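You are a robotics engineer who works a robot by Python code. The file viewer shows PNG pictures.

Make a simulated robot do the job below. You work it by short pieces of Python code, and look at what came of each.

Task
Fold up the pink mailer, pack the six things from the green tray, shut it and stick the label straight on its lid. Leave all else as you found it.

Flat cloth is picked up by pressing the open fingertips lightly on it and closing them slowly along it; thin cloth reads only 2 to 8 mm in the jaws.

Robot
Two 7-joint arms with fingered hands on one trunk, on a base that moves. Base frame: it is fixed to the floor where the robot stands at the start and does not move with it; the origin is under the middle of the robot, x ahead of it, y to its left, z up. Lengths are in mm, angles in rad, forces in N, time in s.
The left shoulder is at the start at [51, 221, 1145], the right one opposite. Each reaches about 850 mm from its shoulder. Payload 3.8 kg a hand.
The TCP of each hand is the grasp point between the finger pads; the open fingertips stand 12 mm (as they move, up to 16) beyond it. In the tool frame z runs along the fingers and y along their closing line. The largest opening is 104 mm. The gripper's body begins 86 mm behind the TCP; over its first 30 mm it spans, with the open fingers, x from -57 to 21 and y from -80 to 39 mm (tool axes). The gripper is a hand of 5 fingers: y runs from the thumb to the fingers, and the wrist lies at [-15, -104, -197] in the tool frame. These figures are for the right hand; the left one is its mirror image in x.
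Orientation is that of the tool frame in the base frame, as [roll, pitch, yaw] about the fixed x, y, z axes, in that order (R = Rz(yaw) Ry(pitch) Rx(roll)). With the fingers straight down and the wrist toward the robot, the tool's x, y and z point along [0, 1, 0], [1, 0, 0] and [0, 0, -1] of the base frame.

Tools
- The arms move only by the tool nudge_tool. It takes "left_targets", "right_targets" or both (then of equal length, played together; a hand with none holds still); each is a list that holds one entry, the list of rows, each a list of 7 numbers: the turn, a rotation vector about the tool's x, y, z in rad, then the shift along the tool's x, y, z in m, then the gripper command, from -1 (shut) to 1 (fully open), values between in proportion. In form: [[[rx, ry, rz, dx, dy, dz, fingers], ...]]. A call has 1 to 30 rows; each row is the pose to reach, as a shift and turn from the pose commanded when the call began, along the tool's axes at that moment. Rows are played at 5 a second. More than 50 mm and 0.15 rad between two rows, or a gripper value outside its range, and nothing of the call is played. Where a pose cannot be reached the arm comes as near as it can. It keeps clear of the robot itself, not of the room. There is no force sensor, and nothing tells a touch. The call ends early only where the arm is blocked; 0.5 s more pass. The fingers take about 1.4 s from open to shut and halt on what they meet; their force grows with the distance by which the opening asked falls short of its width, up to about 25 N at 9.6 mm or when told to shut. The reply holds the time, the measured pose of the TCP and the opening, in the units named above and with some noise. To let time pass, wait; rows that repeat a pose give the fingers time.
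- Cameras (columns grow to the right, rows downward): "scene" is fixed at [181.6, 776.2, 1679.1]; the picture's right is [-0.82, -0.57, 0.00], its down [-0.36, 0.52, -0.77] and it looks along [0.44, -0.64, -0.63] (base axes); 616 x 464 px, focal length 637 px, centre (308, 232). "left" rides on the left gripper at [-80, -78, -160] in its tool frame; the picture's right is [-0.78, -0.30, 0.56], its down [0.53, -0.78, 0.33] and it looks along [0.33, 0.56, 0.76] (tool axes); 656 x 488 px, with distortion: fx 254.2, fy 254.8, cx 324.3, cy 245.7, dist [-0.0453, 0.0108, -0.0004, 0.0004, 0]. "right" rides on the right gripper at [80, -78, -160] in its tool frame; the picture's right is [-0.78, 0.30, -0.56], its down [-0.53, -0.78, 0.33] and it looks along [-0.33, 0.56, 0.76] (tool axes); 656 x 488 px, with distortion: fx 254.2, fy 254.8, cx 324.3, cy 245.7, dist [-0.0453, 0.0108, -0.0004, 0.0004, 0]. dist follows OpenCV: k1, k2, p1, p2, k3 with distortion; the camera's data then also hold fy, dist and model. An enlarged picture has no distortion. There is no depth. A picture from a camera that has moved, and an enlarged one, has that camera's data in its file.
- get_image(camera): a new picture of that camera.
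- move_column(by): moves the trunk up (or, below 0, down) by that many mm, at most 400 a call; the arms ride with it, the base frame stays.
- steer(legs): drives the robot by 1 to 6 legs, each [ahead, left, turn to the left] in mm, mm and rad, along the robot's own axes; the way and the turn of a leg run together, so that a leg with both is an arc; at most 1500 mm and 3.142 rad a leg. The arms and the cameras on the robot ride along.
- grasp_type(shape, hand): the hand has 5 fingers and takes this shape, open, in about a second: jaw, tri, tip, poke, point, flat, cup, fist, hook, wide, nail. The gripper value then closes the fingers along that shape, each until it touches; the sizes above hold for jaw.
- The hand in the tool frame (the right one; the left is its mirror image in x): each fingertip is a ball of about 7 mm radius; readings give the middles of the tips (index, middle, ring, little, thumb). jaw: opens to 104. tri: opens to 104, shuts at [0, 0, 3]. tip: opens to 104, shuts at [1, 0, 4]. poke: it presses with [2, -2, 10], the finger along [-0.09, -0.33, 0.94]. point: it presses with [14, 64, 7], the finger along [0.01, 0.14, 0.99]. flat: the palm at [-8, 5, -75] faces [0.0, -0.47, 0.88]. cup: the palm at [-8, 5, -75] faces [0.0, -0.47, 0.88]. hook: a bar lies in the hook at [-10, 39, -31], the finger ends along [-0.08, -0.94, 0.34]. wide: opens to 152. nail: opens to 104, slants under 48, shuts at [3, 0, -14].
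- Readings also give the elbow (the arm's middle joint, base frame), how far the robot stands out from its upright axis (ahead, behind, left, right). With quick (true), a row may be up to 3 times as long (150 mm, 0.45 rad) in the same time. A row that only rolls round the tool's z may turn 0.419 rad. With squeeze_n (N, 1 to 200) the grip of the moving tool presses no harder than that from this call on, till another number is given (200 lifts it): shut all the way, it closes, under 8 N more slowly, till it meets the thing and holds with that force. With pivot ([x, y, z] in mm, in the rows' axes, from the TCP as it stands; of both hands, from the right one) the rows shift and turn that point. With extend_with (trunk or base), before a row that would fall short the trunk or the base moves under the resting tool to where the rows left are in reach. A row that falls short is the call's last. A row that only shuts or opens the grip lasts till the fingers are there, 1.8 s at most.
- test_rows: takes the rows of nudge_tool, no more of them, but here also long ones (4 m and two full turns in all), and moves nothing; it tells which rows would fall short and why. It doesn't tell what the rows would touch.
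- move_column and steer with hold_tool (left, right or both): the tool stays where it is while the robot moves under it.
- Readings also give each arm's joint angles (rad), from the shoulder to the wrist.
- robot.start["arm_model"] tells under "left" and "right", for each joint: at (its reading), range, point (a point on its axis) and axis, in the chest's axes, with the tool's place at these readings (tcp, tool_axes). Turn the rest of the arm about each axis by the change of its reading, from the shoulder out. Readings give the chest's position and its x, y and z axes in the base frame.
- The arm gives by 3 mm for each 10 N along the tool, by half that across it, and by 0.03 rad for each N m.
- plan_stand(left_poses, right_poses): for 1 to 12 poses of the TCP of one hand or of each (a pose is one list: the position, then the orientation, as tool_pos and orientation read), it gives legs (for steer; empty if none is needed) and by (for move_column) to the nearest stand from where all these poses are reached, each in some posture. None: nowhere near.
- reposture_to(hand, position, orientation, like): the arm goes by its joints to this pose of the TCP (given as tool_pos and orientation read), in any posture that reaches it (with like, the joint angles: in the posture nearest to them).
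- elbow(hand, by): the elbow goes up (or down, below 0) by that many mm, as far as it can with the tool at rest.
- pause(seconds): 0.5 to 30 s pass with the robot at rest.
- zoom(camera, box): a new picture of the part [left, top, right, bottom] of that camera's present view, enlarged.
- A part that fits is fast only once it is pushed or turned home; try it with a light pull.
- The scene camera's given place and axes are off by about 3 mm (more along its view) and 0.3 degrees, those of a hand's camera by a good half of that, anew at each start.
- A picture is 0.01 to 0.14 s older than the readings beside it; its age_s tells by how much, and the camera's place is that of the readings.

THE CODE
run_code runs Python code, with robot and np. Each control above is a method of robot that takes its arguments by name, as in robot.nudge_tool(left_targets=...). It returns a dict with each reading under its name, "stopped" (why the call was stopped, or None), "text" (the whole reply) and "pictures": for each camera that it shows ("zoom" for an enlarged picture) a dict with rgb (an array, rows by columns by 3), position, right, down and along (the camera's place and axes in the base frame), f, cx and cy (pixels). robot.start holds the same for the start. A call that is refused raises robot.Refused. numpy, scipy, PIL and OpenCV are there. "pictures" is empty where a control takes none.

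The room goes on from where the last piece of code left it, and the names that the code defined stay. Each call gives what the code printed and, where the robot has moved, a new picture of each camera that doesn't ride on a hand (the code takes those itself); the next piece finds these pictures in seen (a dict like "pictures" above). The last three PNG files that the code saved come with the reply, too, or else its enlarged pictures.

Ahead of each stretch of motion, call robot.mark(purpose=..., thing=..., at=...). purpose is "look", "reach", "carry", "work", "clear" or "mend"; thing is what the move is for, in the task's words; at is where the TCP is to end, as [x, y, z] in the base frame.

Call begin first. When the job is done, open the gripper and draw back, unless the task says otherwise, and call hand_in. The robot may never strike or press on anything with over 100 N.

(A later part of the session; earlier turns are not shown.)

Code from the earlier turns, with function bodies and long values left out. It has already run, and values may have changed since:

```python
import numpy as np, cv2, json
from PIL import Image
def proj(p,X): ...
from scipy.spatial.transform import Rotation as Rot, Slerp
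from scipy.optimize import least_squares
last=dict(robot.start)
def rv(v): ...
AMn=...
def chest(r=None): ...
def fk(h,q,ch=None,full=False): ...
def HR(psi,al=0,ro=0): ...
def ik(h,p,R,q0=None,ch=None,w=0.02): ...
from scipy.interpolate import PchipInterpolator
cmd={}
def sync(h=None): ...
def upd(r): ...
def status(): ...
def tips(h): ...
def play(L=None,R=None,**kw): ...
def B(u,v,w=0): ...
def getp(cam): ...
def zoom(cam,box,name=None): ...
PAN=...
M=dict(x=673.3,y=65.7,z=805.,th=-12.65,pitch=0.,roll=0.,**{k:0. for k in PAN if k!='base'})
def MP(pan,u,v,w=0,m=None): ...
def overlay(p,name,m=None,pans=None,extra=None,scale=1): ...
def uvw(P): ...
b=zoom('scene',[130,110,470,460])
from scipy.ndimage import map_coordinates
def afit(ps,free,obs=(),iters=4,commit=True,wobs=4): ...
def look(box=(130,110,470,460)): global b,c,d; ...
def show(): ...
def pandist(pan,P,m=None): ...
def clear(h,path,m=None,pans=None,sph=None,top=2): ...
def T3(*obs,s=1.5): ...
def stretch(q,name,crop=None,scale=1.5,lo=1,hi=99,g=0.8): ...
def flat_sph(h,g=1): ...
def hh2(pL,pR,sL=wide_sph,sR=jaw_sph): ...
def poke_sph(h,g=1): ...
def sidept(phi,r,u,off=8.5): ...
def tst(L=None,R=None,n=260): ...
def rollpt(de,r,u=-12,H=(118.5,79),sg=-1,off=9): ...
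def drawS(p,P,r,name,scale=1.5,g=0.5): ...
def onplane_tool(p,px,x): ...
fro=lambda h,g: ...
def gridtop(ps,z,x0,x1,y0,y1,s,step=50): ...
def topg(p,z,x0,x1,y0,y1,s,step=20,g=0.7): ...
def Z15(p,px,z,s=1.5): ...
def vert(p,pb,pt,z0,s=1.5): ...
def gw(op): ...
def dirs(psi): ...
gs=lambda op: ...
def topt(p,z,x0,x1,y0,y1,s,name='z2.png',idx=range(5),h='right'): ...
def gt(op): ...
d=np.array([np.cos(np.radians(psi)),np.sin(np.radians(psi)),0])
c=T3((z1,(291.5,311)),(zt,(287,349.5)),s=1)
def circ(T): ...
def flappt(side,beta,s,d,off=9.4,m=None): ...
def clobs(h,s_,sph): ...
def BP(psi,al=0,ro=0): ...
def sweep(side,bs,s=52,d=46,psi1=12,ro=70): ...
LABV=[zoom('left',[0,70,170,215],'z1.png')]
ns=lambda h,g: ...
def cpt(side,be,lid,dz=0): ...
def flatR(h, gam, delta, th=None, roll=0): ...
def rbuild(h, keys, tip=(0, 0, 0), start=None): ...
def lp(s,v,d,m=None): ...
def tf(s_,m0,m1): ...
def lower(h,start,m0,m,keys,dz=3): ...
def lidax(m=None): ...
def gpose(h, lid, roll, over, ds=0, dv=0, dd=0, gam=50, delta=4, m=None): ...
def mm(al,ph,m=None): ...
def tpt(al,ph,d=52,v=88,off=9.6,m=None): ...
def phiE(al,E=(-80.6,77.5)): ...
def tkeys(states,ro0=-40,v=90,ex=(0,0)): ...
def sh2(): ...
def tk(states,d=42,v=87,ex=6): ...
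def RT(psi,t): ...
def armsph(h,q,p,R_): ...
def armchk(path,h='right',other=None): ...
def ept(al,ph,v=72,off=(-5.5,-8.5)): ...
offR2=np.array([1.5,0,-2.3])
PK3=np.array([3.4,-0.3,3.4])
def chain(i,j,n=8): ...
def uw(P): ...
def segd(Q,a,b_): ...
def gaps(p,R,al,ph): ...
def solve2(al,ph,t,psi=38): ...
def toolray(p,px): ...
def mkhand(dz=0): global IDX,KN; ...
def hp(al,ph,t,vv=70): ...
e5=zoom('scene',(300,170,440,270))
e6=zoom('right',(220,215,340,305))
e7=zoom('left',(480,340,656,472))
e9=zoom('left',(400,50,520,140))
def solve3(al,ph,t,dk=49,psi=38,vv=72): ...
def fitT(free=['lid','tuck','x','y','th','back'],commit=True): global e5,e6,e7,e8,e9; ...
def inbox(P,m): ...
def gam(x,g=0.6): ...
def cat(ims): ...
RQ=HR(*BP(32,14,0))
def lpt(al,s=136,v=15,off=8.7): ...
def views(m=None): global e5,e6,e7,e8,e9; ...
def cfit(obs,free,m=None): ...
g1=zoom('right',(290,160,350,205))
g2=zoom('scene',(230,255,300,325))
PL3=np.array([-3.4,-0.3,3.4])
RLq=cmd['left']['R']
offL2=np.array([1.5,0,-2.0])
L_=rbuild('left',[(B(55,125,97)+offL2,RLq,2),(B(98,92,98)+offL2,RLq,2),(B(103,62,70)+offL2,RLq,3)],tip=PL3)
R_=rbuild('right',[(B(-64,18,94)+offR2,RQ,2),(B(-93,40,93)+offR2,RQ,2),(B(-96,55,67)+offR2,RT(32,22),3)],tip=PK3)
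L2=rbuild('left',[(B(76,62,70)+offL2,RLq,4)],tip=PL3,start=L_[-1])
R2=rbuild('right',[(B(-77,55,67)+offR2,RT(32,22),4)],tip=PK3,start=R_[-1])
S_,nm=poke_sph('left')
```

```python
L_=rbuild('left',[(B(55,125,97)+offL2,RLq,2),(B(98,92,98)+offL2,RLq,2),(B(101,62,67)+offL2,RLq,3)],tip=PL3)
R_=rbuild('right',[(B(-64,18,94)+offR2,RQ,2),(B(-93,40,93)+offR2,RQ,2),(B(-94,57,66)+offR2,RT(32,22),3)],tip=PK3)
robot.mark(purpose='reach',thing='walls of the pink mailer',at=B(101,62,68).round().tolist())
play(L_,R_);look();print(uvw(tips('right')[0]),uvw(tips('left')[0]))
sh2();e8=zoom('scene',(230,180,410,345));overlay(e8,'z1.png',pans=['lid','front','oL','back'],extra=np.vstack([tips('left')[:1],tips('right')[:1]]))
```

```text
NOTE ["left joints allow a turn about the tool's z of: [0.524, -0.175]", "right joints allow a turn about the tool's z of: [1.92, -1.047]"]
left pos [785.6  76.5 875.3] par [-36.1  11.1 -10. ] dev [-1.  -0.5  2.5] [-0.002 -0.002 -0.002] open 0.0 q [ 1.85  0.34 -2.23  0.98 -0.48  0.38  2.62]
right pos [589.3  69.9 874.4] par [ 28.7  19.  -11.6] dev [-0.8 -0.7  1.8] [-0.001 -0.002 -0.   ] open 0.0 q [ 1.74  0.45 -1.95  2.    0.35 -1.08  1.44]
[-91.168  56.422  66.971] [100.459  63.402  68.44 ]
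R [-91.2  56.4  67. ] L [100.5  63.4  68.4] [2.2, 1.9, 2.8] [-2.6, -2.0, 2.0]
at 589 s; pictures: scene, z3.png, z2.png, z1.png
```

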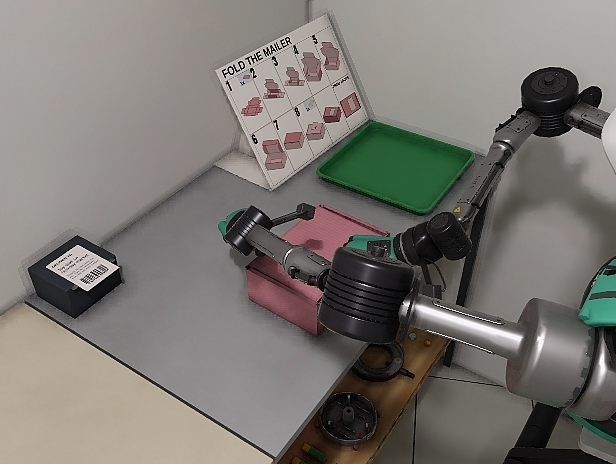

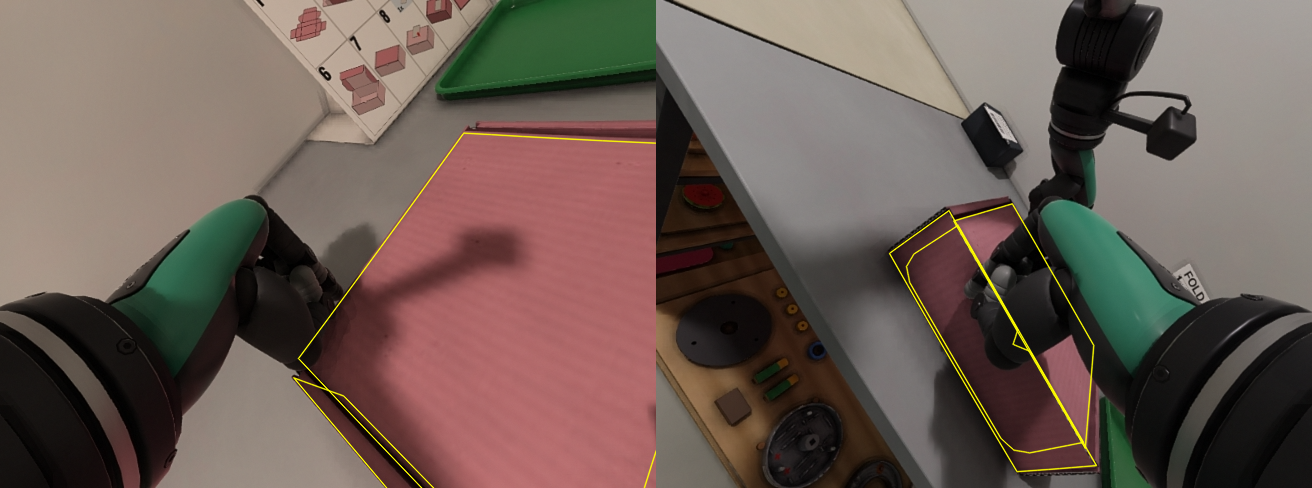

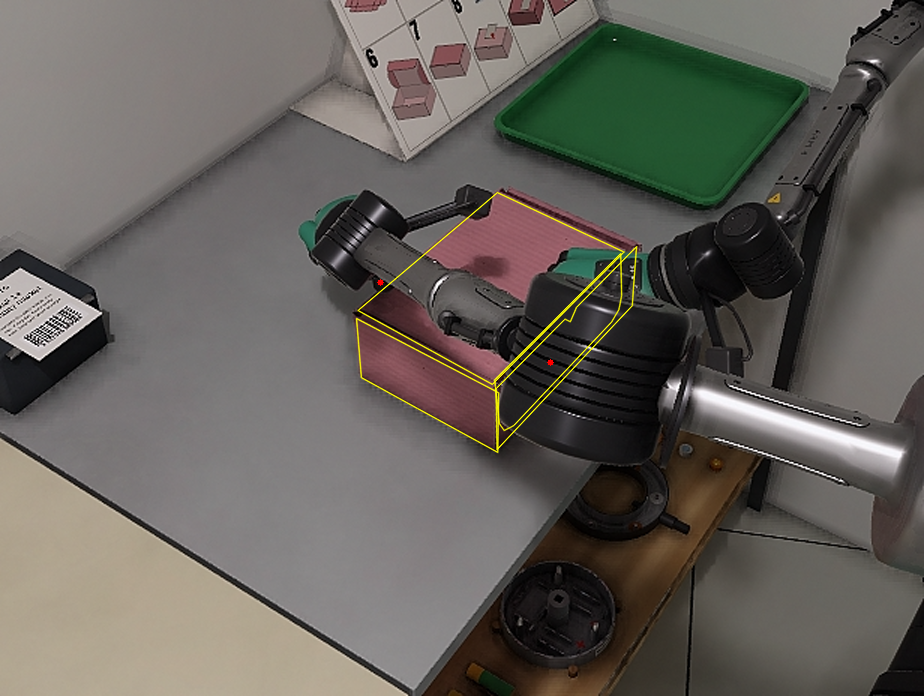

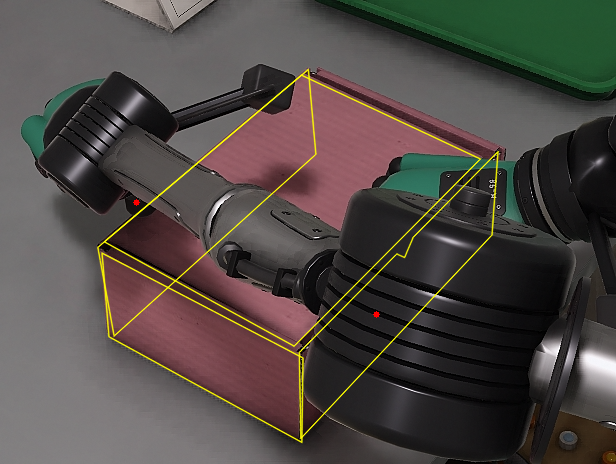

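```python
L2=rbuild('left',[(B(76,62,67)+offL2,RLq,4)],tip=PL3);R2=rbuild('right',[(B(-77,57,66)+offR2,RT(32,22),4)],tip=PK3)
robot.mark(purpose='work',thing='walls of the pink mailer',at=B(86,62,68).round().tolist())
play(L2,R2);look();a_,b_=uvw(tips('right')[0]),uvw(tips('left')[0]);print(a_,b_,b_[0]-a_[0],last['left_fingertips'][0],last['right_fingertips'][0])
g1=zoom('right',(270,180,370,255));g2=zoom('left',(430,95,510,155));e8=zoom('scene',(230,180,410,345));g3=zoom('left',(260,320,380,410))
Image.fromarray(cat([gam(g1['rgb']),gam(g2['rgb'])])).save('z2.png');overlay(e8,'z1.png',pans=['lid','front','oL','back']);Image.fromarray(gam(g3['rgb'])).save('z3.png')
```

```text
NOTE ["left joints allow a turn about the tool's z of: [0.698, -0.175]", "right joints allow a turn about the tool's z of: [2.094, -0.873]"]
left pos [764.5  78.6 874.8] par [-35.9  11.5  -9.7] dev [2.9 1.  2. ] [-0.001 -0.01   0.002] open 0.0 q [ 1.93  0.39 -2.3   1.16 -0.5   0.28  2.67]
right pos [603.5  72.2 874.7] par [ 28.8  18.7 -11.5] dev [-3.6  2.   2.1] [-0.003  0.002  0.002] open 0.0 q [ 1.74  0.45 -1.94  1.95  0.37 -1.04  1.41]
[-82.624  56.776  66.319] [89.172 60.035 67.215] 171.7960795688688 [-1.0, 8.6, 4.6] [3.2, -4.0, 1.6]
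at 591 s; pictures: scene, z2.png, z1.png, z3.png
```

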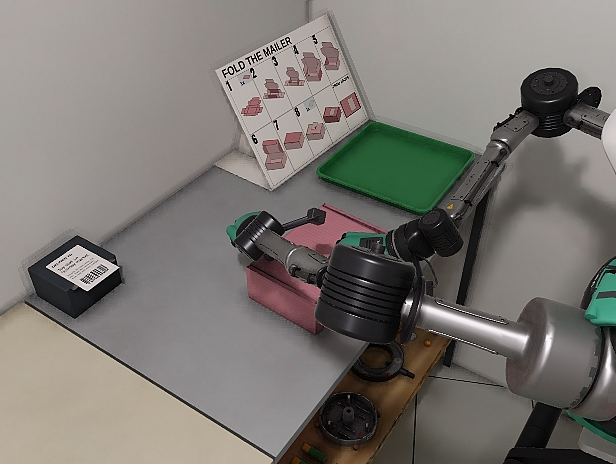

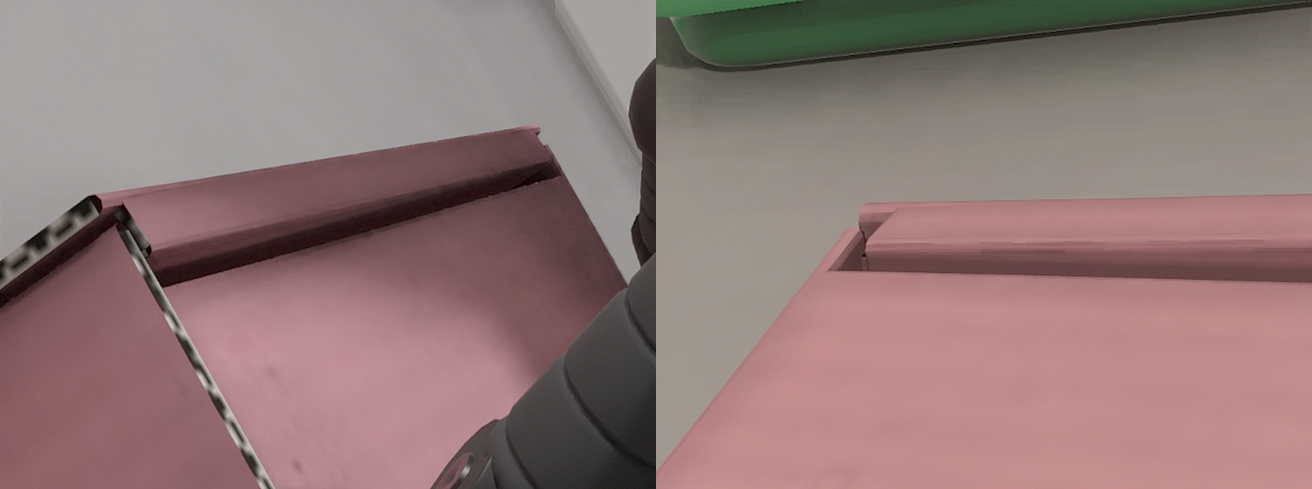

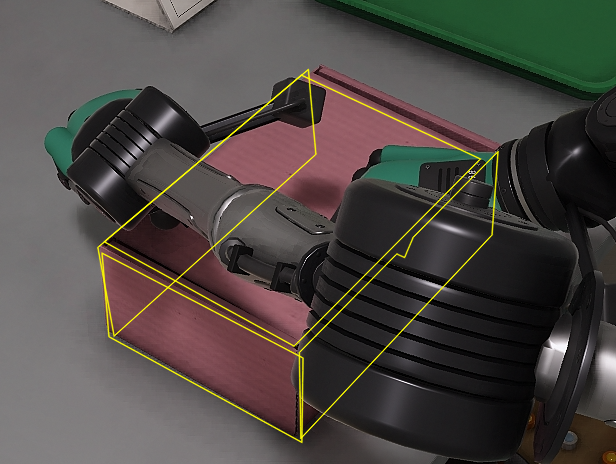

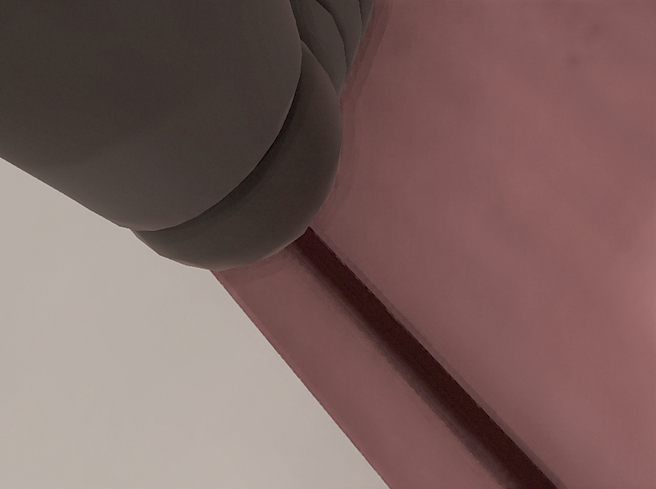

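```python
s1=zoom('scene',(20,225,130,325));s2=zoom('right',(290,90,390,175));s3=zoom('scene',(285,85,375,160))
Image.fromarray(gam(s1['rgb'],0.7)).save('z1.png');Image.fromarray(gam(s2['rgb'],0.6)).save('z2.png');Image.fromarray(cat([s3['rgb'],gam(LABV[0]['rgb'],0.7)])).save('z3.png')
print(LABV[0]['position'],LABV[1]['position'],d['position'])
```

```text
[ 752.7  304.  1064.5] [ 733.   323.9 1127.3] [443.9 100.7 982.6]
at 591 s; pictures: z1.png, z2.png, z3.png
```

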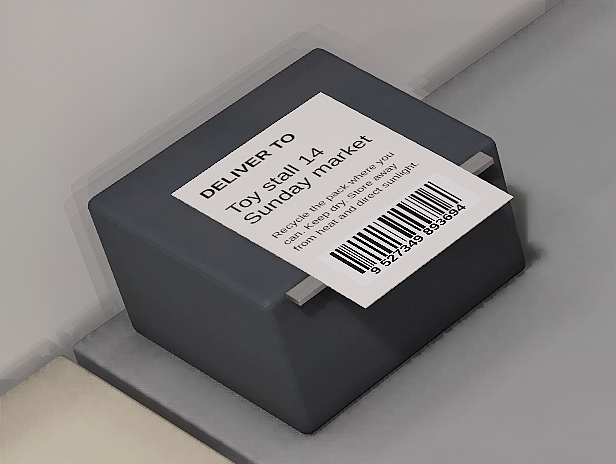

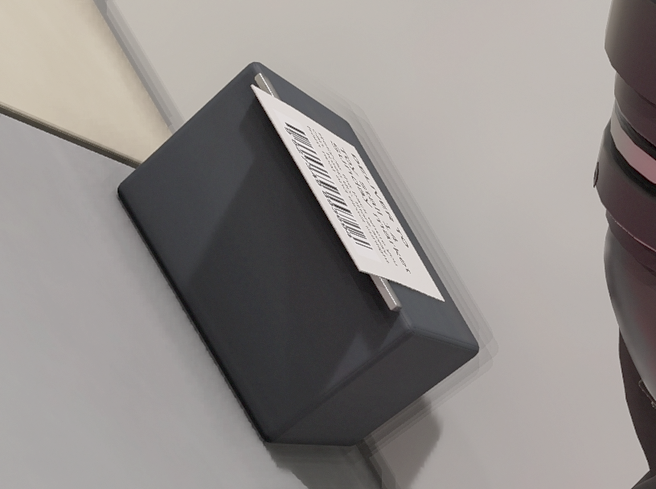

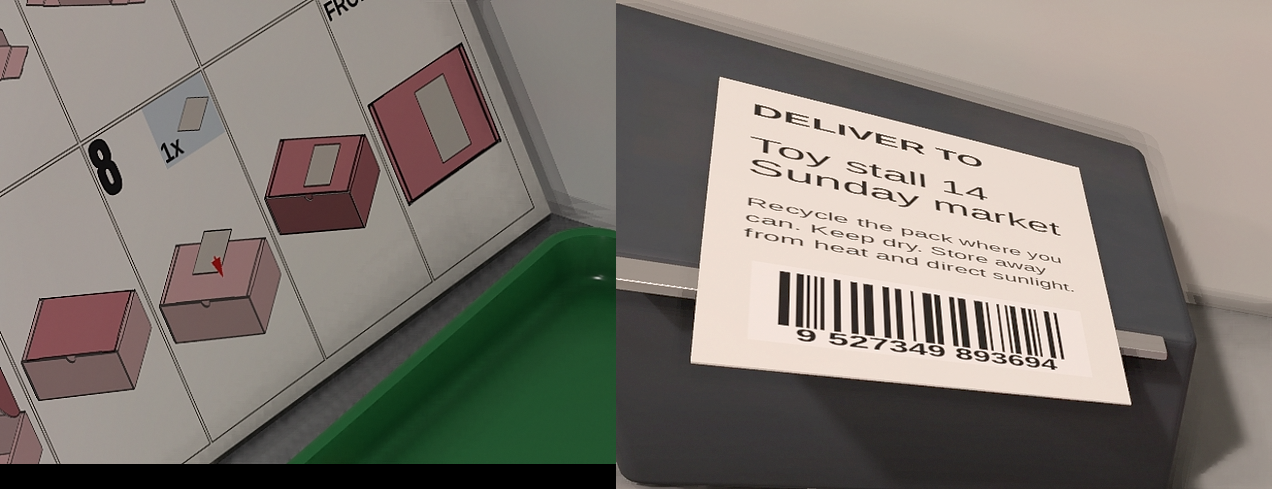

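```python
LC={}
for n,a,b_,c_,d_ in [('TL',(171,192),None,(104,77),(36,105)),('TR',(321,92),(444,301),(462,167),(401,151)),('BR',(513,198),(360,273),(515,404),(489,402)),('BL',(364,308),(251,85),(75,362),(84,413))]:
    o=[(s1,a),(LABV[0],c_),(LABV[1],d_)]+([(s2,b_)] if b_ else [])
    print(n,T3(*o,s=1))
for n,o in [('barL',[(s1,(292,298)),(s2,(257,76))]),('barR',[(s1,(491,157)),(s2,(397,309)),(LABV[0],(550,352))]),('botFL',[(s1,(310,434)),(s2,(118,190))]),('botFR',[(s1,(525,268)),(s2,(266,441))]),('topBR',[(s1,(318,48)),(s2,(478,350)),(LABV[0],(528,150))])]:
    print(n,T3(*o,s=1))
```

```text
TL [1070.267  341.681  884.619]
TR [1077.396  265.294  880.209]
BR [965.109 263.037 877.878]
BL [962.513 339.032 879.482]
barL [990.449 349.998 878.263]
barR [990.557 251.037 877.885]
botFL [995.611 357.562 807.29 ]
botFR [997.597 242.177 806.326]
topBR [1103.862  244.556  877.95 ]
at 591 s; pictures: none, as the robot has not moved
```

```python
LOBS=[(s1,[(171,192),(321,92),(513,198),(364,308)],0.3),(LABV[0],[(104,77),(462,167),(515,404),(75,362)],1),(LABV[1],[(36,105),(401,151),(489,402),(84,413)],1),(s2,[None,(444,301),(360,273),(251,85)],0.7)]
def lcorn(x):
    c_,s_=np.cos(np.radians(x[3])),np.sin(np.radians(x[3]));a=np.array([c_,s_,0]);b_=np.array([-s_,c_,0])
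    return np.array([x[:3]+a*x[4]/2*i+b_*x[5]/2*j for i,j in[(1,1),(1,-1),(-1,-1),(-1,1)]])
def lfit(OB,x0,pri=None):
    n=len(OB)
    def f(x):
        C=lcorn(x[:6]);r=[]
        for k,(p,px,w) in enumerate(OB):
            o=x[6+2*k:8+2*k];sc=np.linalg.norm(C[0]-p['position'])/p['f']
            for Ci,q in zip(C,px):
                if q is not None: r+=list(((proj(p,Ci)[0]-q)*sc+o)/0.3)
            r+=list(o*w/1.5)
        if pri is not None: r+=list((x[4:6]-pri)/0.3)
        return r
    s=least_squares(f,np.r_[x0,np.zeros(2*n)],loss='soft_l1');print(s.x.round(2),'rms',np.sqrt(np.mean(s.fun**2)).round(2));return s.x[:6]
LB=lfit(LOBS,[1018,302,880,2,110,76]);print(lcorn(LB).round(1))
def RU(yaw,tilt=0,head=0):
    R0=np.array([[0,-1,0],[0,0,-1],[1,0,0]],float).T
    return rv([0,0,np.radians(head)])@rv([0,np.radians(tilt),0])@rv([0,0,np.radians(yaw)])@R0
print(np.linalg.det(RU(0)),chest())
cp,cR=chest();rng=AMn['left']['rng'];print(rng.round(2).tolist())
for dx,dy,dz in [(60,0,0),(100,0,0),(140,0,0),(100,-80,0),(100,0,-100),(100,-80,-100)]:
  for yaw in (0,-15,-30):
    ch=(cp+[dx,dy,dz],cR);out=[]
    q=np.array([1.8,0.4,-1.8,1.0,-0.5,0.3,-1.0])
    for p_,R in [([968,302,880],RU(yaw,0,2)),(B(-49,0,97),RU(yaw,11,-1.4))]:
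        q,e,er=ik('left',np.array(p_,float),R,q,ch);out.append((round(e,1),round(er,2),q.round(2).tolist(),fk('left',q,ch,True)[2][3].round().tolist()))
    print(dx,dy,dz,yaw,out)
```

```text
[1018.83  303.61  880.01    1.05  114.47   75.2     1.9    -2.64   -1.3    -0.24    0.06   -0.98    2.08    4.7 ] rms 1.97
[[1075.4  342.3  880. ]
 [1076.7  267.1  880. ]
 [ 962.3  265.   880. ]
 [ 960.9  340.2  880. ]]
1.0 (array([  95.1,   25.6, 1148.8]), array([[ 0.99 ,  0.001,  0.143],
       [-0.001,  1.   , -0.   ],
       [-0.143,  0.   ,  0.99 ]]))
[[-1.15, 2.97], [-0.4, 2.57], [-2.57, 2.57], [0.03, 2.51], [-2.86, 2.86], [-2.01, 2.01], [-3.0, 3.0]]
60 0 0 0 [(np.float64(0.0), np.float64(0.0), [1.59, 0.42, -1.96, 0.74, -2.06, 0.39, 0.9], [469.0, 342.0, 1098.0]), (np.float64(0.0), np.float64(0.0), [1.75, 0.34, -1.91, 2.06, -2.43, 1.44, 1.87], [479.0, 317.0, 1143.0])]
60 0 0 -15 [(np.float64(0.0), np.float64(0.0), [1.67, 0.42, -2.27, 0.67, -0.6, 0.21, -0.44], [469.0, 345.0, 1113.0]), (np.float64(0.0), np.float64(0.0), [2.03, 0.4, -2.17, 2.17, -2.46, 1.04, 1.9], [465.0, 337.0, 1213.0])]
60 0 0 -30 [(np.float64(3.5), np.float64(0.01), [1.46, 0.32, -1.66, 0.2, -0.61, 0.65, -1.13], [471.0, 310.0, 1069.0]), (np.float64(0.0), np.float64(0.0), [1.7, 0.72, -1.9, 2.2, -2.53, 0.91, 1.36], [433.0, 418.0, 1129.0])]
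100 0 0 0 [(np.float64(0.0), np.float64(0.0), [1.59, 0.62, -1.88, 1.09, -2.4, 0.51, 1.17], [486.0, 393.0, 1104.0]), (np.float64(0.0), np.float64(0.0), [1.63, 0.36, -1.83, 2.17, -2.51, 1.59, 1.88], [517.0, 321.0, 1111.0])]
100 0 0 -15 [(np.float64(0.0), np.float64(0.0), [1.63, 0.68, -1.95, 1.04, -1.79, 0.26, 0.45], [478.0, 407.0, 1111.0]), (np.float64(0.0), np.float64(0.0), [1.75, 0.52, -1.95, 2.28, -2.56, 1.28, 1.76], [502.0, 367.0, 1141.0])]
100 0 0 -30 [(np.float64(0.0), np.float64(0.0), [1.61, 0.65, -1.98, 0.84, -0.52, 0.37, -0.96], [481.0, 401.0, 1106.0]), (np.float64(0.0), np.float64(0.0), [2.08, 0.56, -2.27, 2.33, 0.5, -0.83, -1.33], [485.0, 381.0, 1218.0])]
140 0 0 0 [(np.float64(0.0), np.float64(0.0), [1.47, 0.78, -1.67, 1.34, -2.57, 0.65, 1.19], [496.0, 430.0, 1085.0]), (np.float64(0.0), np.float64(0.0), [1.58, 0.33, -1.82, 2.26, -2.54, 1.71, 1.94], [556.0, 314.0, 1097.0])]
140 0 0 -15 [(np.float64(0.0), np.float64(0.0), [1.47, 0.85, -1.67, 1.3, -2.18, 0.39, 0.65], [482.0, 447.0, 1089.0]), (np.float64(0.0), np.float64(0.0), [1.83, 0.45, -2.03, 2.39, -2.57, 1.34, 1.92], [549.0, 350.0, 1162.0])]
140 0 0 -30 [(np.float64(0.0), np.float64(0.0), [1.74, 0.79, -2.14, 1.15, -0.53, 0.23, -0.89], [498.0, 437.0, 1132.0]), (np.float64(0.0), np.float64(0.0), [1.73, 0.72, -2.0, 2.44, -2.68, 1.07, 1.58], [513.0, 417.0, 1135.0])]
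100 -80 0 0 [(np.float64(0.0), np.float64(0.0), [1.51, 0.73, -1.73, 1.01, -2.21, 0.42, 0.82], [465.0, 340.0, 1090.0]), (np.float64(0.0), np.float64(0.0), [1.71, 0.65, -1.93, 2.36, -2.56, 1.48, 1.85], [484.0, 320.0, 1132.0])]
100 -80 0 -15 [(np.float64(0.0), np.float64(0.0), [1.73, 0.68, -2.26, 0.9, -0.46, 0.19, -0.71], [477.0, 332.0, 1129.0]), (np.float64(0.0), np.float64(0.0), [2.0, 0.76, -2.23, 2.43, -2.62, 1.08, 1.8], [459.0, 350.0, 1191.0])]
100 -80 0 -30 [(np.float64(0.0), np.float64(0.0), [1.5, 0.64, -1.8, 0.54, -0.44, 0.62, -1.2], [480.0, 317.0, 1084.0]), (np.float64(0.0), np.float64(0.0), [1.5, 1.1, -1.76, 2.43, -2.56, 0.89, 1.15], [387.0, 414.0, 1104.0])]
100 0 -100 0 [(np.float64(0.0), np.float64(0.0), [1.79, 0.69, -1.88, 1.23, -2.18, 0.64, 1.0], [477.0, 411.0, 1054.0]), (np.float64(0.0), np.float64(0.0), [2.0, 0.36, -1.78, 2.22, -2.13, 1.54, 1.9], [509.0, 321.0, 1118.0])]
100 0 -100 -15 [(np.float64(0.0), np.float64(0.0), [1.89, 0.73, -2.07, 1.18, -1.63, 0.38, 0.4], [468.0, 422.0, 1071.0]), (np.float64(0.0), np.float64(0.0), [2.08, 0.54, -1.87, 2.35, -2.19, 1.24, 1.72], [485.0, 372.0, 1131.0])]
100 0 -100 -30 [(np.float64(0.0), np.float64(0.0), [1.91, 0.7, -2.17, 1.01, -0.58, 0.42, -0.73], [472.0, 417.0, 1073.0]), (np.float64(0.0), np.float64(0.0), [2.28, 0.68, -2.09, 2.4, -2.2, 0.84, 1.54], [449.0, 409.0, 1162.0])]
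100 -80 -100 0 [(np.float64(0.0), np.float64(0.0), [1.87, 0.78, -2.02, 1.16, -1.95, 0.49, 0.79], [460.0, 353.0, 1065.0]), (np.float64(0.0), np.float64(0.0), [2.13, 0.65, -1.92, 2.42, -2.15, 1.41, 1.85], [467.0, 320.0, 1135.0])]
100 -80 -100 -15 [(np.float64(0.0), np.float64(0.0), [1.92, 0.79, -2.15, 1.06, -1.08, 0.35, -0.17], [456.0, 357.0, 1072.0]), (np.float64(0.0), np.float64(0.0), [2.32, 0.82, -2.12, 2.51, -2.2, 1.06, 1.63], [423.0, 363.0, 1153.0])]
100 -80 -100 -30 [(np.float64(0.0), np.float64(0.0), [1.78, 0.76, -1.98, 0.79, -0.55, 0.62, -0.94], [465.0, 348.0, 1047.0]), (np.float64(0.0), np.float64(0.0), [2.2, 1.09, -2.06, 2.51, -2.14, 0.85, 1.17], [382.0, 413.0, 1105.0])]
at 591 s; pictures: none, as the robot has not moved
```

```python
print('card corners',Z15(seen['scene'],(272,190),803,s=1),Z15(seen['scene'],(212,163),803,s=1),'tray',Z15(seen['scene'],(318,174),825,s=1),Z15(seen['scene'],(420,214),825,s=1))
YAW=-8
R_a=rbuild('right',[(B(-97,55,68),RT(32,22),2),(B(-112,20,110),RT(36,20),2),(B(-100,-90,175),HR(*BP(52,12,0)),6),(B(-70,-140,185),HR(*BP(60,12,0)),5)],tip=PK3)
L_a=rbuild('left',[(B(103,63,69),RLq,2),(B(104,80,110),RLq,2)],tip=PL3)
q0=ik('left',L_a[-1]['p'],L_a[-1]['R'])[0]
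pE=np.array([800,305,935.]);RE=RU(YAW,0,1)
qE,e,er=ik('left',pE,RE,np.array([1.6,0.5,-1.9,1.2,-2.3,0.6,1.1]));print(q0.round(2),qE.round(2),e,er)
N=24;L_b=[];S_,nm=poke_sph('left')
pm_=PchipInterpolator([0,5,13,N],[L_a[-1]['p'],B(108,135,150),[800,260,965],pE],axis=0)
for i in range(1,N+1):
    s=i/N;s2_=s*s*(3-2*s)*0.4+0.6*s
    q=q0+(qE-q0)*s2_;q[5]+=0.25*np.sin(np.pi*s)
    p,R=fk('left',q);Rc=R@rv(Rot.from_matrix(fk('left',qE)[1].T@RE).as_rotvec()*s)
    L_b.append(dict(p=pm_(i),R=Rc,g=cmd['left']['g']))
q=q0;Rp=L_a[-1]['R']
for i,s in enumerate(L_b):
    q,e,er=ik('left',s['p'],s['R'],q);P=s['p']+S_[:,:3]@s['R'].T;j=(P[:,2]-S_[:,3]).argmin()
    dl=min((pandist(k,P,M)-S_[:,3]).min() for k in('lid','oL','back'))
    print(i,s['p'].round(),q.round(2),round(e,1),'low',round(P[j,2]-S_[j,3]),nm[j],'box',round(dl),'da',np.linalg.norm(Rot.from_matrix(Rp.T@s['R']).as_rotvec()).round(2));Rp=s['R']
L_=L_a+L_b;R_=R_a+[R_a[-1]]*(len(L_)-len(R_a));print(tst(L_,R_));hh2(L_[:10:2],R_[:10:2],poke_sph,poke_sph)
clear('right',R_a[:8],pans=['front','lid','oR'],sph=poke_sph)
```

```text
card corners [ 945.475 -183.261  803.   ] [1138.463 -190.558  803.   ] tray [ 875.601 -273.193  825.   ] [ 605.412 -270.959  825.   ]
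[ 1.94  0.37 -2.25  1.02 -0.47  0.44  2.64] [ 1.73  0.95 -1.89  1.56 -2.35  0.54  1.02] 0.00012949533035428004 2.595741674479554e-07
0 [789. 104. 928.] [ 1.96  0.36 -2.24  0.97 -0.49  0.53  2.58] 0.0 low 917 f0tip box 38 da 0.09
1 [790. 114. 937.] [ 1.97  0.35 -2.24  0.92 -0.51  0.62  2.51] 0.0 low 927 f0tip box 47 da 0.1
2 [790. 124. 945.] [ 1.97  0.33 -2.23  0.87 -0.53  0.71  2.43] 0.0 low 935 f0tip box 55 da 0.11
3 [791. 135. 951.] [ 1.98  0.32 -2.23  0.82 -0.55  0.78  2.34] 0.0 low 941 f0tip box 61 da 0.11
4 [792. 146. 955.] [ 1.98  0.3  -2.22  0.77 -0.57  0.85  2.24] 0.0 low 944 f0tip box 66 da 0.12
5 [793. 160. 957.] [ 1.98  0.29 -2.23  0.74 -0.6   0.9   2.14] 0.0 low 946 f0tip box 71 da 0.13
6 [794. 175. 959.] [ 1.99  0.29 -2.23  0.73 -0.63  0.94  2.03] 0.0 low 948 f0tip box 80 da 0.13
7 [795. 192. 961.] [ 2.    0.3  -2.24  0.73 -0.67  0.96  1.92] 0.0 low 950 f0tip box 91 da 0.14
8 [797. 208. 962.] [ 2.01  0.32 -2.25  0.76 -0.71  0.97  1.82] 0.0 low 951 f0tip box 103 da 0.14
9 [798. 225. 963.] [ 2.03  0.34 -2.27  0.81 -0.76  0.96  1.72] 0.0 low 953 f0tip box 112 da 0.14
10 [799. 239. 964.] [ 2.05  0.38 -2.27  0.87 -0.83  0.94  1.63] 0.0 low 954 f0tip box 115 da 0.14
11 [800. 251. 965.] [ 2.07  0.42 -2.27  0.94 -0.92  0.91  1.56] 0.0 low 954 f0tip box 116 da 0.14
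12 [800. 260. 965.] [ 2.09  0.45 -2.27  1.02 -1.01  0.87  1.5 ] 0.0 low 955 f0tip box 117 da 0.14
13 [800. 266. 965.] [ 2.11  0.49 -2.27  1.11 -1.12  0.83  1.45] 0.0 low 954 f0tip box 117 da 0.14
14 [800. 273. 964.] [ 2.12  0.54 -2.27  1.19 -1.23  0.79  1.41] 0.0 low 954 f0tip box 118 da 0.14
15 [800. 279. 963.] [ 2.13  0.58 -2.27  1.27 -1.35  0.75  1.37] 0.0 low 953 f0tip box 120 da 0.14
16 [800. 284. 961.] [ 2.12  0.62 -2.27  1.33 -1.48  0.71  1.34] 0.0 low 947 f1mid box 120 da 0.14
17 [800. 289. 958.] [ 2.12  0.67 -2.27  1.39 -1.61  0.67  1.31] 0.0 low 939 f1mid box 121 da 0.13
18 [800. 294. 955.] [ 2.11  0.71 -2.27  1.45 -1.74  0.63  1.29] 0.0 low 932 f1mid box 120 da 0.13
19 [800. 298. 952.] [ 2.09  0.75 -2.27  1.49 -1.87  0.59  1.27] 0.0 low 924 f1mid box 118 da 0.12
20 [800. 301. 948.] [ 2.07  0.78 -2.27  1.52 -2.    0.55  1.26] 0.0 low 917 f1mid box 119 da 0.12
21 [800. 303. 944.] [ 2.05  0.81 -2.27  1.54 -2.13  0.51  1.25] 0.0 low 909 f1mid box 120 da 0.11
22 [800. 304. 940.] [ 2.02  0.84 -2.26  1.55 -2.26  0.47  1.26] 0.0 low 902 f1mid box 122 da 0.1
23 [800. 305. 935.] [ 1.98  0.86 -2.25  1.56 -2.39  0.43  1.27] 0.0 low 895 f1mid box 125 da 0.09
every row is in reach
0 66 cam f2kn | 1 89 cam f2kn | 2 120 cam f0kn | 3 152 cam f0kn | 4 194 cam f0kn | 
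0 [-86.  54.  69.] [(1, 'front', 'f0tip'), (12, 'lid', 'f0tip')] low 863 f0tip
1 [-96.  52.  72.] [(11, 'front', 'f0tip'), (21, 'lid', 'f0tip')] low 866 f0tip
2 [-106.   39.   90.] [(22, 'front', 'f0tip'), (34, 'lid', 'f0tip')] low 884 f0tip
3 [-111.   17.  114.] [(40, 'front', 'f0tip'), (51, 'lid', 'f0tip')] low 908 f0tip
4 [-110.   -1.  129.] [(52, 'front', 'f0tip'), (61, 'lid', 'f0tip')] low 923 f0tip
5 [-108.  -21.  143.] [(62, 'front', 'f0tip'), (72, 'lid', 'f0tip')] low 937 f0tip
6 [-106.  -41.  155.] [(73, 'front', 'f0tip'), (82, 'lid', 'f0tip')] low 949 f0tip
7 [-103.  -60.  165.] [(82, 'front', 'f0tip'), (90, 'lid', 'f0tip')] low 960 f0tip
at 591 s; pictures: scene
```

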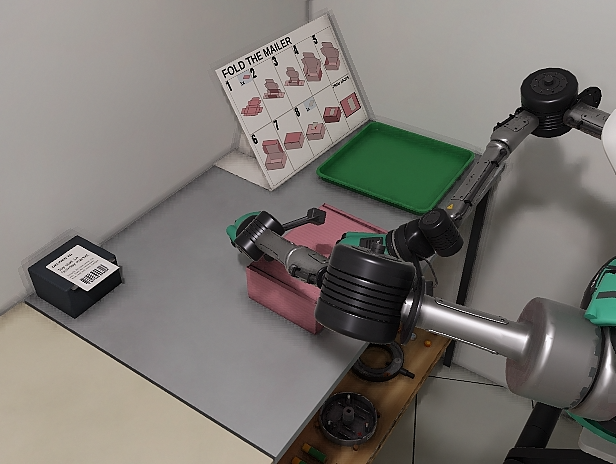

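```python
robot.mark(purpose='clear',thing='pink mailer',at=L_a[-1]['p'].round().tolist())
robot.mark(purpose='reach',thing='label',at=[968,303,880])
ok=play(L_,R_);look()
e8=zoom('scene',(230,180,410,345));overlay(e8,'z1.png',pans=['lid','front','oL','back'])
Image.fromarray(cat([c['rgb'],d['rgb']])).save('z2.png')
```

```text
NOTE ["left joints allow a turn about the tool's z of: [1.222, -0.349]", "right joints allow a turn about the tool's z of: [3.491, -2.618]"]
left pos [798.5 305.9 934.4] par [173.1 -90.    0. ] dev [-1.5  0.9 -0.6] [0.    0.    0.002] open 0.0 q [ 1.92  0.9  -2.16  1.56 -2.37  0.46  1.19]
right pos [ 608.2 -125.9  996.2] par [58.6 12.4  0.2] dev [-1.7  0.4  2.8] [ 0.008 -0.001 -0.001] open 0.0 q [ 2.08  1.12 -1.94  1.87  2.09 -0.69 -0.51]
at 597 s; pictures: scene, z1.png, z2.png
```

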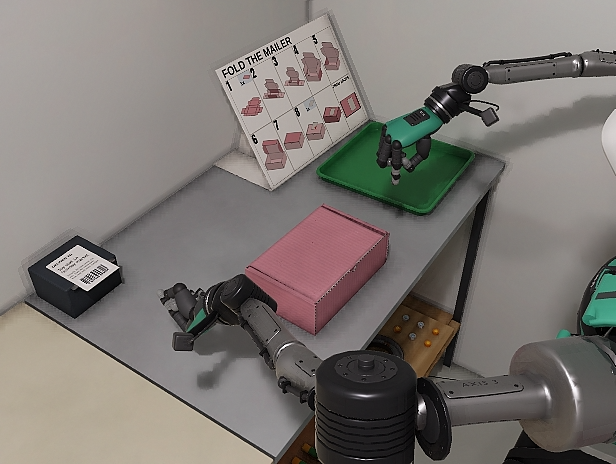

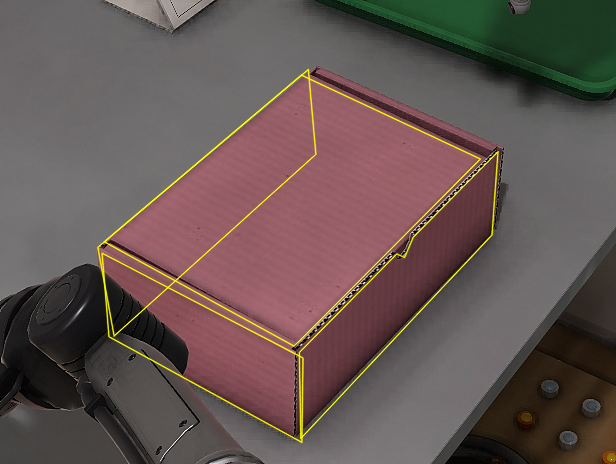

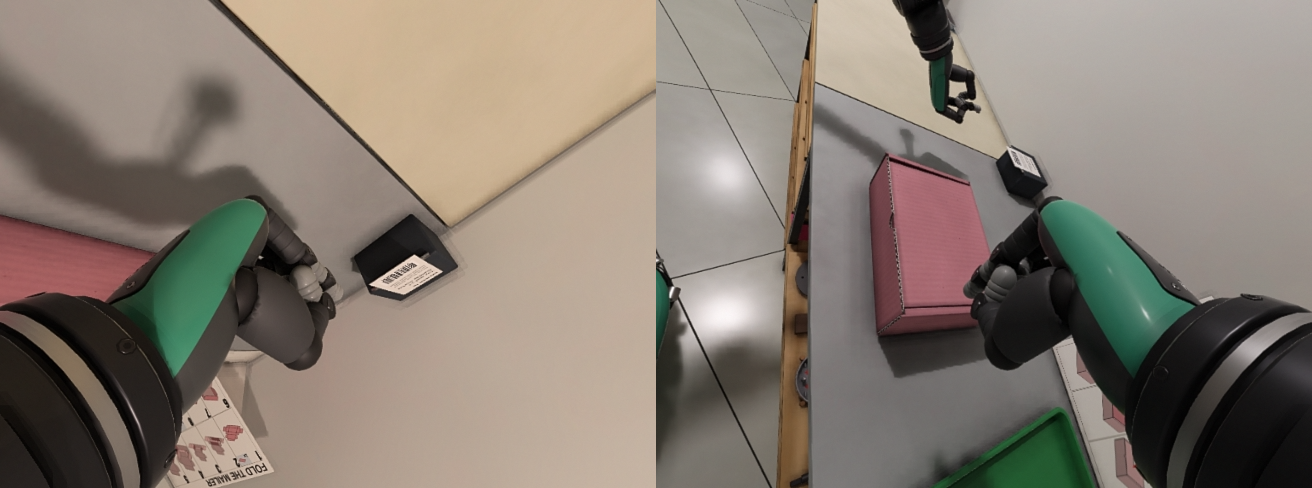

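```python
bx1=zoom('scene',(240,195,400,340));bx2=zoom('right',(195,140,345,345));la1=zoom('left',(345,205,465,310))
M.update(back=89,lid=93,tuck=88)
m=afit([b,bx1,bx2,d],['x','y','th','back'],iters=6)
overlay(bx1,'z1.png',pans=['lid','front','oL','oR']);overlay(bx2,'z2.png',pans=['lid','front','oL','oR']);overlay(la1,'z3.png',pans=['lid'],extra=lcorn(LB))
```

```text
{'x': 683.9, 'y': 11.3, 'th': -2.4, 'back': 88.6} pts [162, 199, 134, 172] median 1.35
at 597 s; pictures: z1.png, z2.png, z3.png
```

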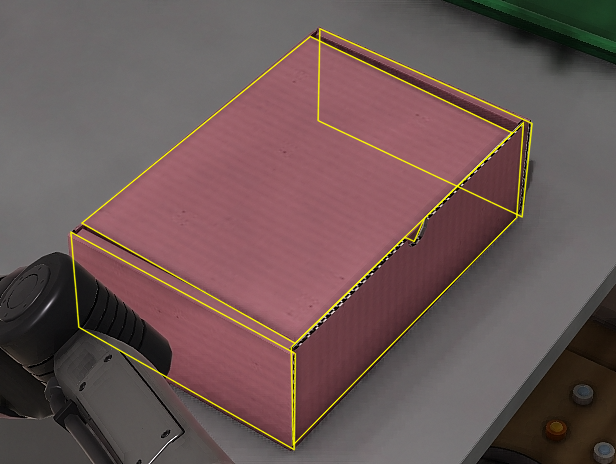

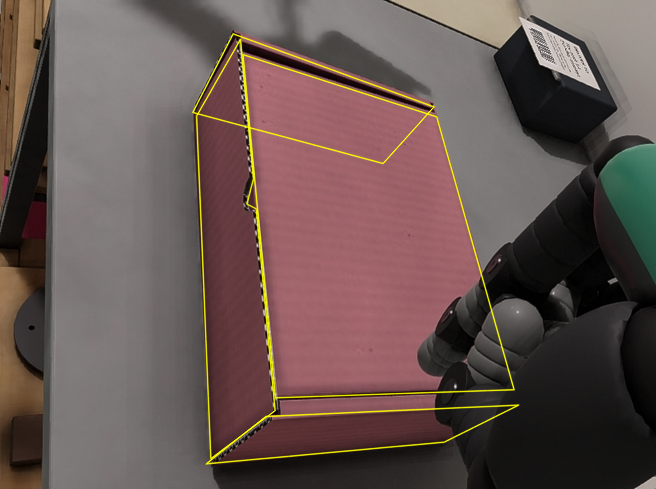

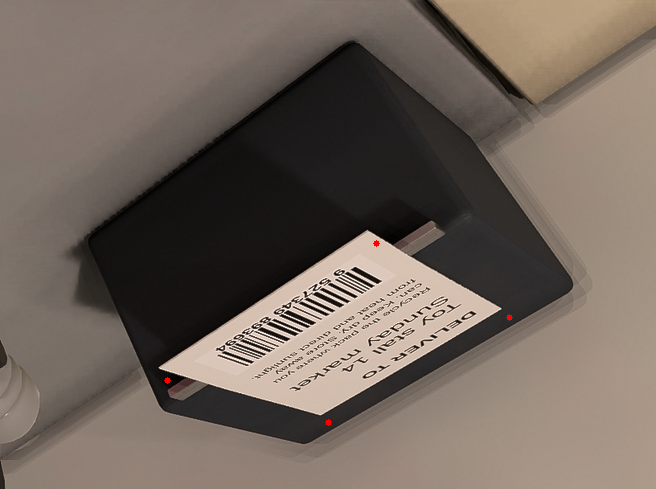

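```python
robot.mark(purpose='reach',thing='label',at=[968,303,880])
r=robot.steer(legs=[[85,0,0]]);upd(r);print(r['stopped'],r['robot x, y, heading'])
r=robot.grasp_type(shape='jaw',hand='left');upd(r);sync('left');sync('right');cmd['left']['g']=1;status()
print(last['left_fingertips'],cmd['right']['g'])
la2=zoom('left',(290,170,490,340));c=getp('left');s4=zoom('scene',(20,225,230,380))
overlay(la2,'z1.png',pans=['lid'],extra=np.vstack([lcorn(LB),tips('left')]));overlay(c,'z2.png',pans=['lid'],extra=np.vstack([lcorn(LB),tips('left')]));overlay(s4,'z3.png',pans=['lid'],extra=np.vstack([lcorn(LB),tips('left')]))
```

```text
None [166.3, 25.3, 0.001]
left pos [882.2 305.1 935. ] par [173.3 -89.9   0.1] dev [0. 0. 0.] [0. 0. 0.] open 96.8 q [ 1.92  0.9  -2.16  1.56 -2.37  0.47  1.19]
right pos [ 691.8 -126.3  993.9] par [58.6 12.1  0.2] dev [0. 0. 0.] [0. 0. 0.] open 0.0 q [ 2.08  1.12 -1.94  1.87  2.08 -0.69 -0.5 ]
[[-5.2, 55.3, 4.0], [11.2, 55.8, 4.2], [27.2, 54.2, 0.7], [43.9, 47.0, -14.1], [-0.2, -57.4, 1.4]] 1.0
at 600 s; pictures: scene, z1.png, z2.png, z3.png
```

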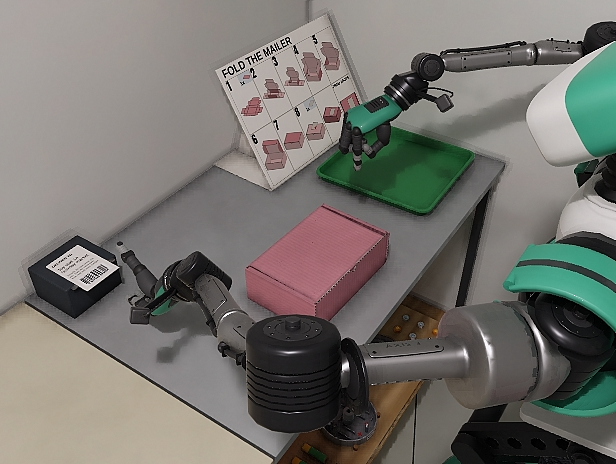

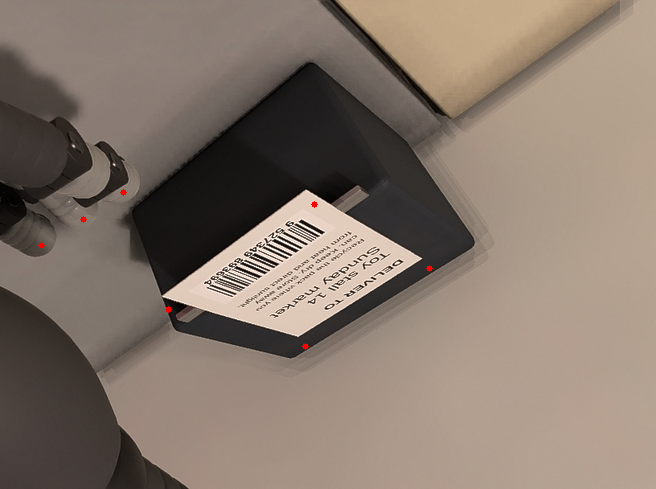

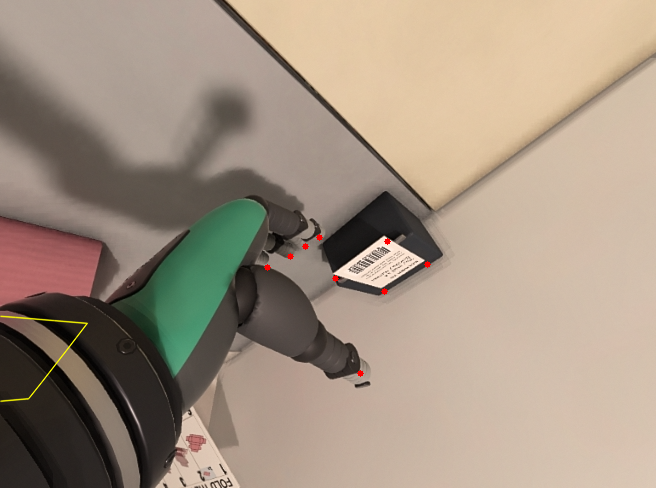

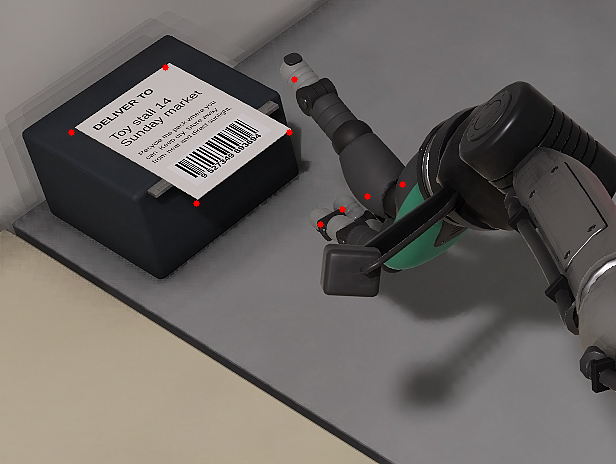

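```python
def refq(p,px,hw=5):
    g=cv2.GaussianBlur(p['rgb'].astype(np.float32)[:,:,1],(0,0),0.8);px=np.array(px,float);cen=px.mean(0);Ls=[]
    for i in range(4):
        a,b_=px[i],px[(i+1)%4];t=(b_-a)/np.linalg.norm(b_-a);n=np.array([t[1],-t[0]]);n*=np.sign(n@((a+b_)/2-cen));P=[]
        for s in np.linspace(0.06,0.94,40):
            o=a+(b_-a)*s;ds=np.arange(-hw,hw+.01,0.25);v=map_coordinates(g,[o[1]+n[1]*ds,o[0]+n[0]*ds],order=1);gr=-np.gradient(v);j=gr.argmax();w=np.clip(gr-0.5*gr[j],0,None);P.append(o+n*(w@ds)/max(w.sum(),1e-6))
        vx,vy,x0,y0=cv2.fitLine(np.array(P,np.float32),cv2.DIST_HUBER,0,0.01,0.01).ravel();Ls.append(np.cross([x0,y0,1],[x0+vx*100,y0+vy*100,1]))
    out=[]
    for i in range(4):
        h=np.cross(Ls[i-1],Ls[i]);out.append(h[:2]/h[2])
    return out
O_s=(s1,refq(s1,[(171,192),(321,92),(513,198),(364,308)]),0.3);O_0=(LABV[0],refq(LABV[0],[(104,77),(462,167),(515,404),(75,362)]),1);O_1=(LABV[1],refq(LABV[1],[(36,105),(401,151),(489,402),(84,413)]),1)
O_a=(la1,refq(la1,[(501,310),(322,416),(160,370),(368,231)]),1);O_b=(la2,refq(la2,[(423,262),(298,337),(162,296),(306,190)]),1.5)
for o in (O_s,O_0,O_1,O_a,O_b): print(np.round(o[1],1).tolist())
for OB in ([O_s,O_0,O_1,O_a,O_b],[O_s,O_a,O_b],[O_0,O_1,O_s]):
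    x=lfit(OB,LB);print(lcorn(x).round(1).tolist())
for z in (874,876,878,880):
    print(z,[np.round([Z15(o[0],q,z,s=1)[:2] for q in o[1]],1).tolist() for o in (O_s,O_b)])
```

```text
[[170.3, 193.7], [320.2, 91.2], [514.1, 196.0], [366.0, 307.3]]
[[102.9, 75.8], [462.5, 166.8], [515.5, 404.6], [73.2, 362.5]]
[[34.5, 104.0], [399.6, 151.2], [489.9, 401.7], [83.1, 413.2]]
[[501.7, 308.6], [320.5, 415.3], [155.2, 368.7], [365.8, 230.3]]
[[422.3, 258.4], [297.7, 336.8], [159.9, 296.6], [304.8, 189.5]]
[1018.82  303.76  878.25    1.04  115.31   75.75    1.68   -4.48   -1.13   -2.83    0.02   -3.33   -2.65   -1.75   -3.36   -3.84] rms 1.69
[[1075.8, 342.7, 878.3], [1077.2, 266.9, 878.3], [961.9, 264.8, 878.3], [960.5, 340.6, 878.3]]
[1014.18  303.85  875.74    0.75  114.66   75.32   -2.21   -8.46    0.87    1.72    0.35   -0.42] rms 0.75
[[1071.0, 342.3, 875.7], [1072.0, 267.0, 875.7], [957.3, 265.4, 875.7], [956.4, 340.8, 875.7]]
[1017.71  303.55  881.23    1.07  114.46   75.21   -1.54    0.31   -0.41   -0.8     1.44   -2.41] rms 0.89
[[1074.2, 342.2, 881.2], [1075.6, 267.0, 881.2], [961.2, 264.9, 881.2], [959.8, 340.1, 881.2]]
874 [[[1084.2, 335.0], [1085.1, 258.6], [969.3, 257.5], [968.4, 333.8]], [[1075.0, 342.0], [1075.9, 265.8], [960.0, 264.5], [958.9, 340.3]]]
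876 [[[1082.0, 336.1], [1082.9, 259.9], [967.3, 258.8], [966.5, 334.9]], [[1070.0, 342.9], [1070.9, 267.8], [956.7, 266.5], [955.6, 341.3]]]
878 [[[1079.8, 337.2], [1080.7, 261.2], [965.4, 260.1], [964.5, 336.0]], [[1065.0, 343.8], [1065.9, 269.8], [953.4, 268.6], [952.3, 342.2]]]
880 [[[1077.5, 338.3], [1078.4, 262.5], [963.4, 261.4], [962.6, 337.1]], [[1060.0, 344.7], [1061.0, 271.8], [950.1, 270.6], [949.0, 343.1]]]
at 600 s; pictures: none, as the robot has not moved
```

```python
offL3=np.array([1.5,-0.5,0.5]);RG=RU(YAW,0,0.8);pG=np.array([965,303,877.])
L_=rbuild('left',[(np.array([915,304,900.])+offL3,RG,4,gt(48)),(np.array([942,303,880.])+offL3,RG,2,gt(28)),(pG+offL3,RG,3,gt(26))])
print(tst(L_))
robot.mark(purpose='reach',thing='label',at=pG.round().tolist())
play(L_,None);print(last['left_fingertips'])
la3=zoom('left',(280,200,480,350));s4=zoom('scene',(20,225,180,345))
overlay(la3,'z1.png',pans=['lid'],extra=tips('left'));overlay(s4,'z2.png',pans=['lid'],extra=tips('left'))
```

```text
every row is in reach
NOTE ["left joints allow a turn about the tool's z of: [1.396, 0.0]"]
left pos [966.3 302.7 877.4] par [172.6 -89.9   0.1] dev [-0.2  0.2 -0.1] [-0.001  0.002 -0.004] open 26.1 q [ 1.7   0.55 -2.15  0.94 -1.88  0.23  0.78]
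right pos [ 691.9 -126.3  994. ] par [58.6 12.1  0.2] dev [0.1 0.  0.1] [0. 0. 0.] open 0.0 q [ 2.08  1.12 -1.94  1.87  2.08 -0.69 -0.5 ]
[[-5.9, 17.9, 4.7], [10.9, 20.1, 4.0], [28.4, 20.7, -0.4], [42.5, 22.6, -11.3], [-1.4, -18.0, 1.9]]
at 602 s; pictures: scene, z1.png, z2.png
```

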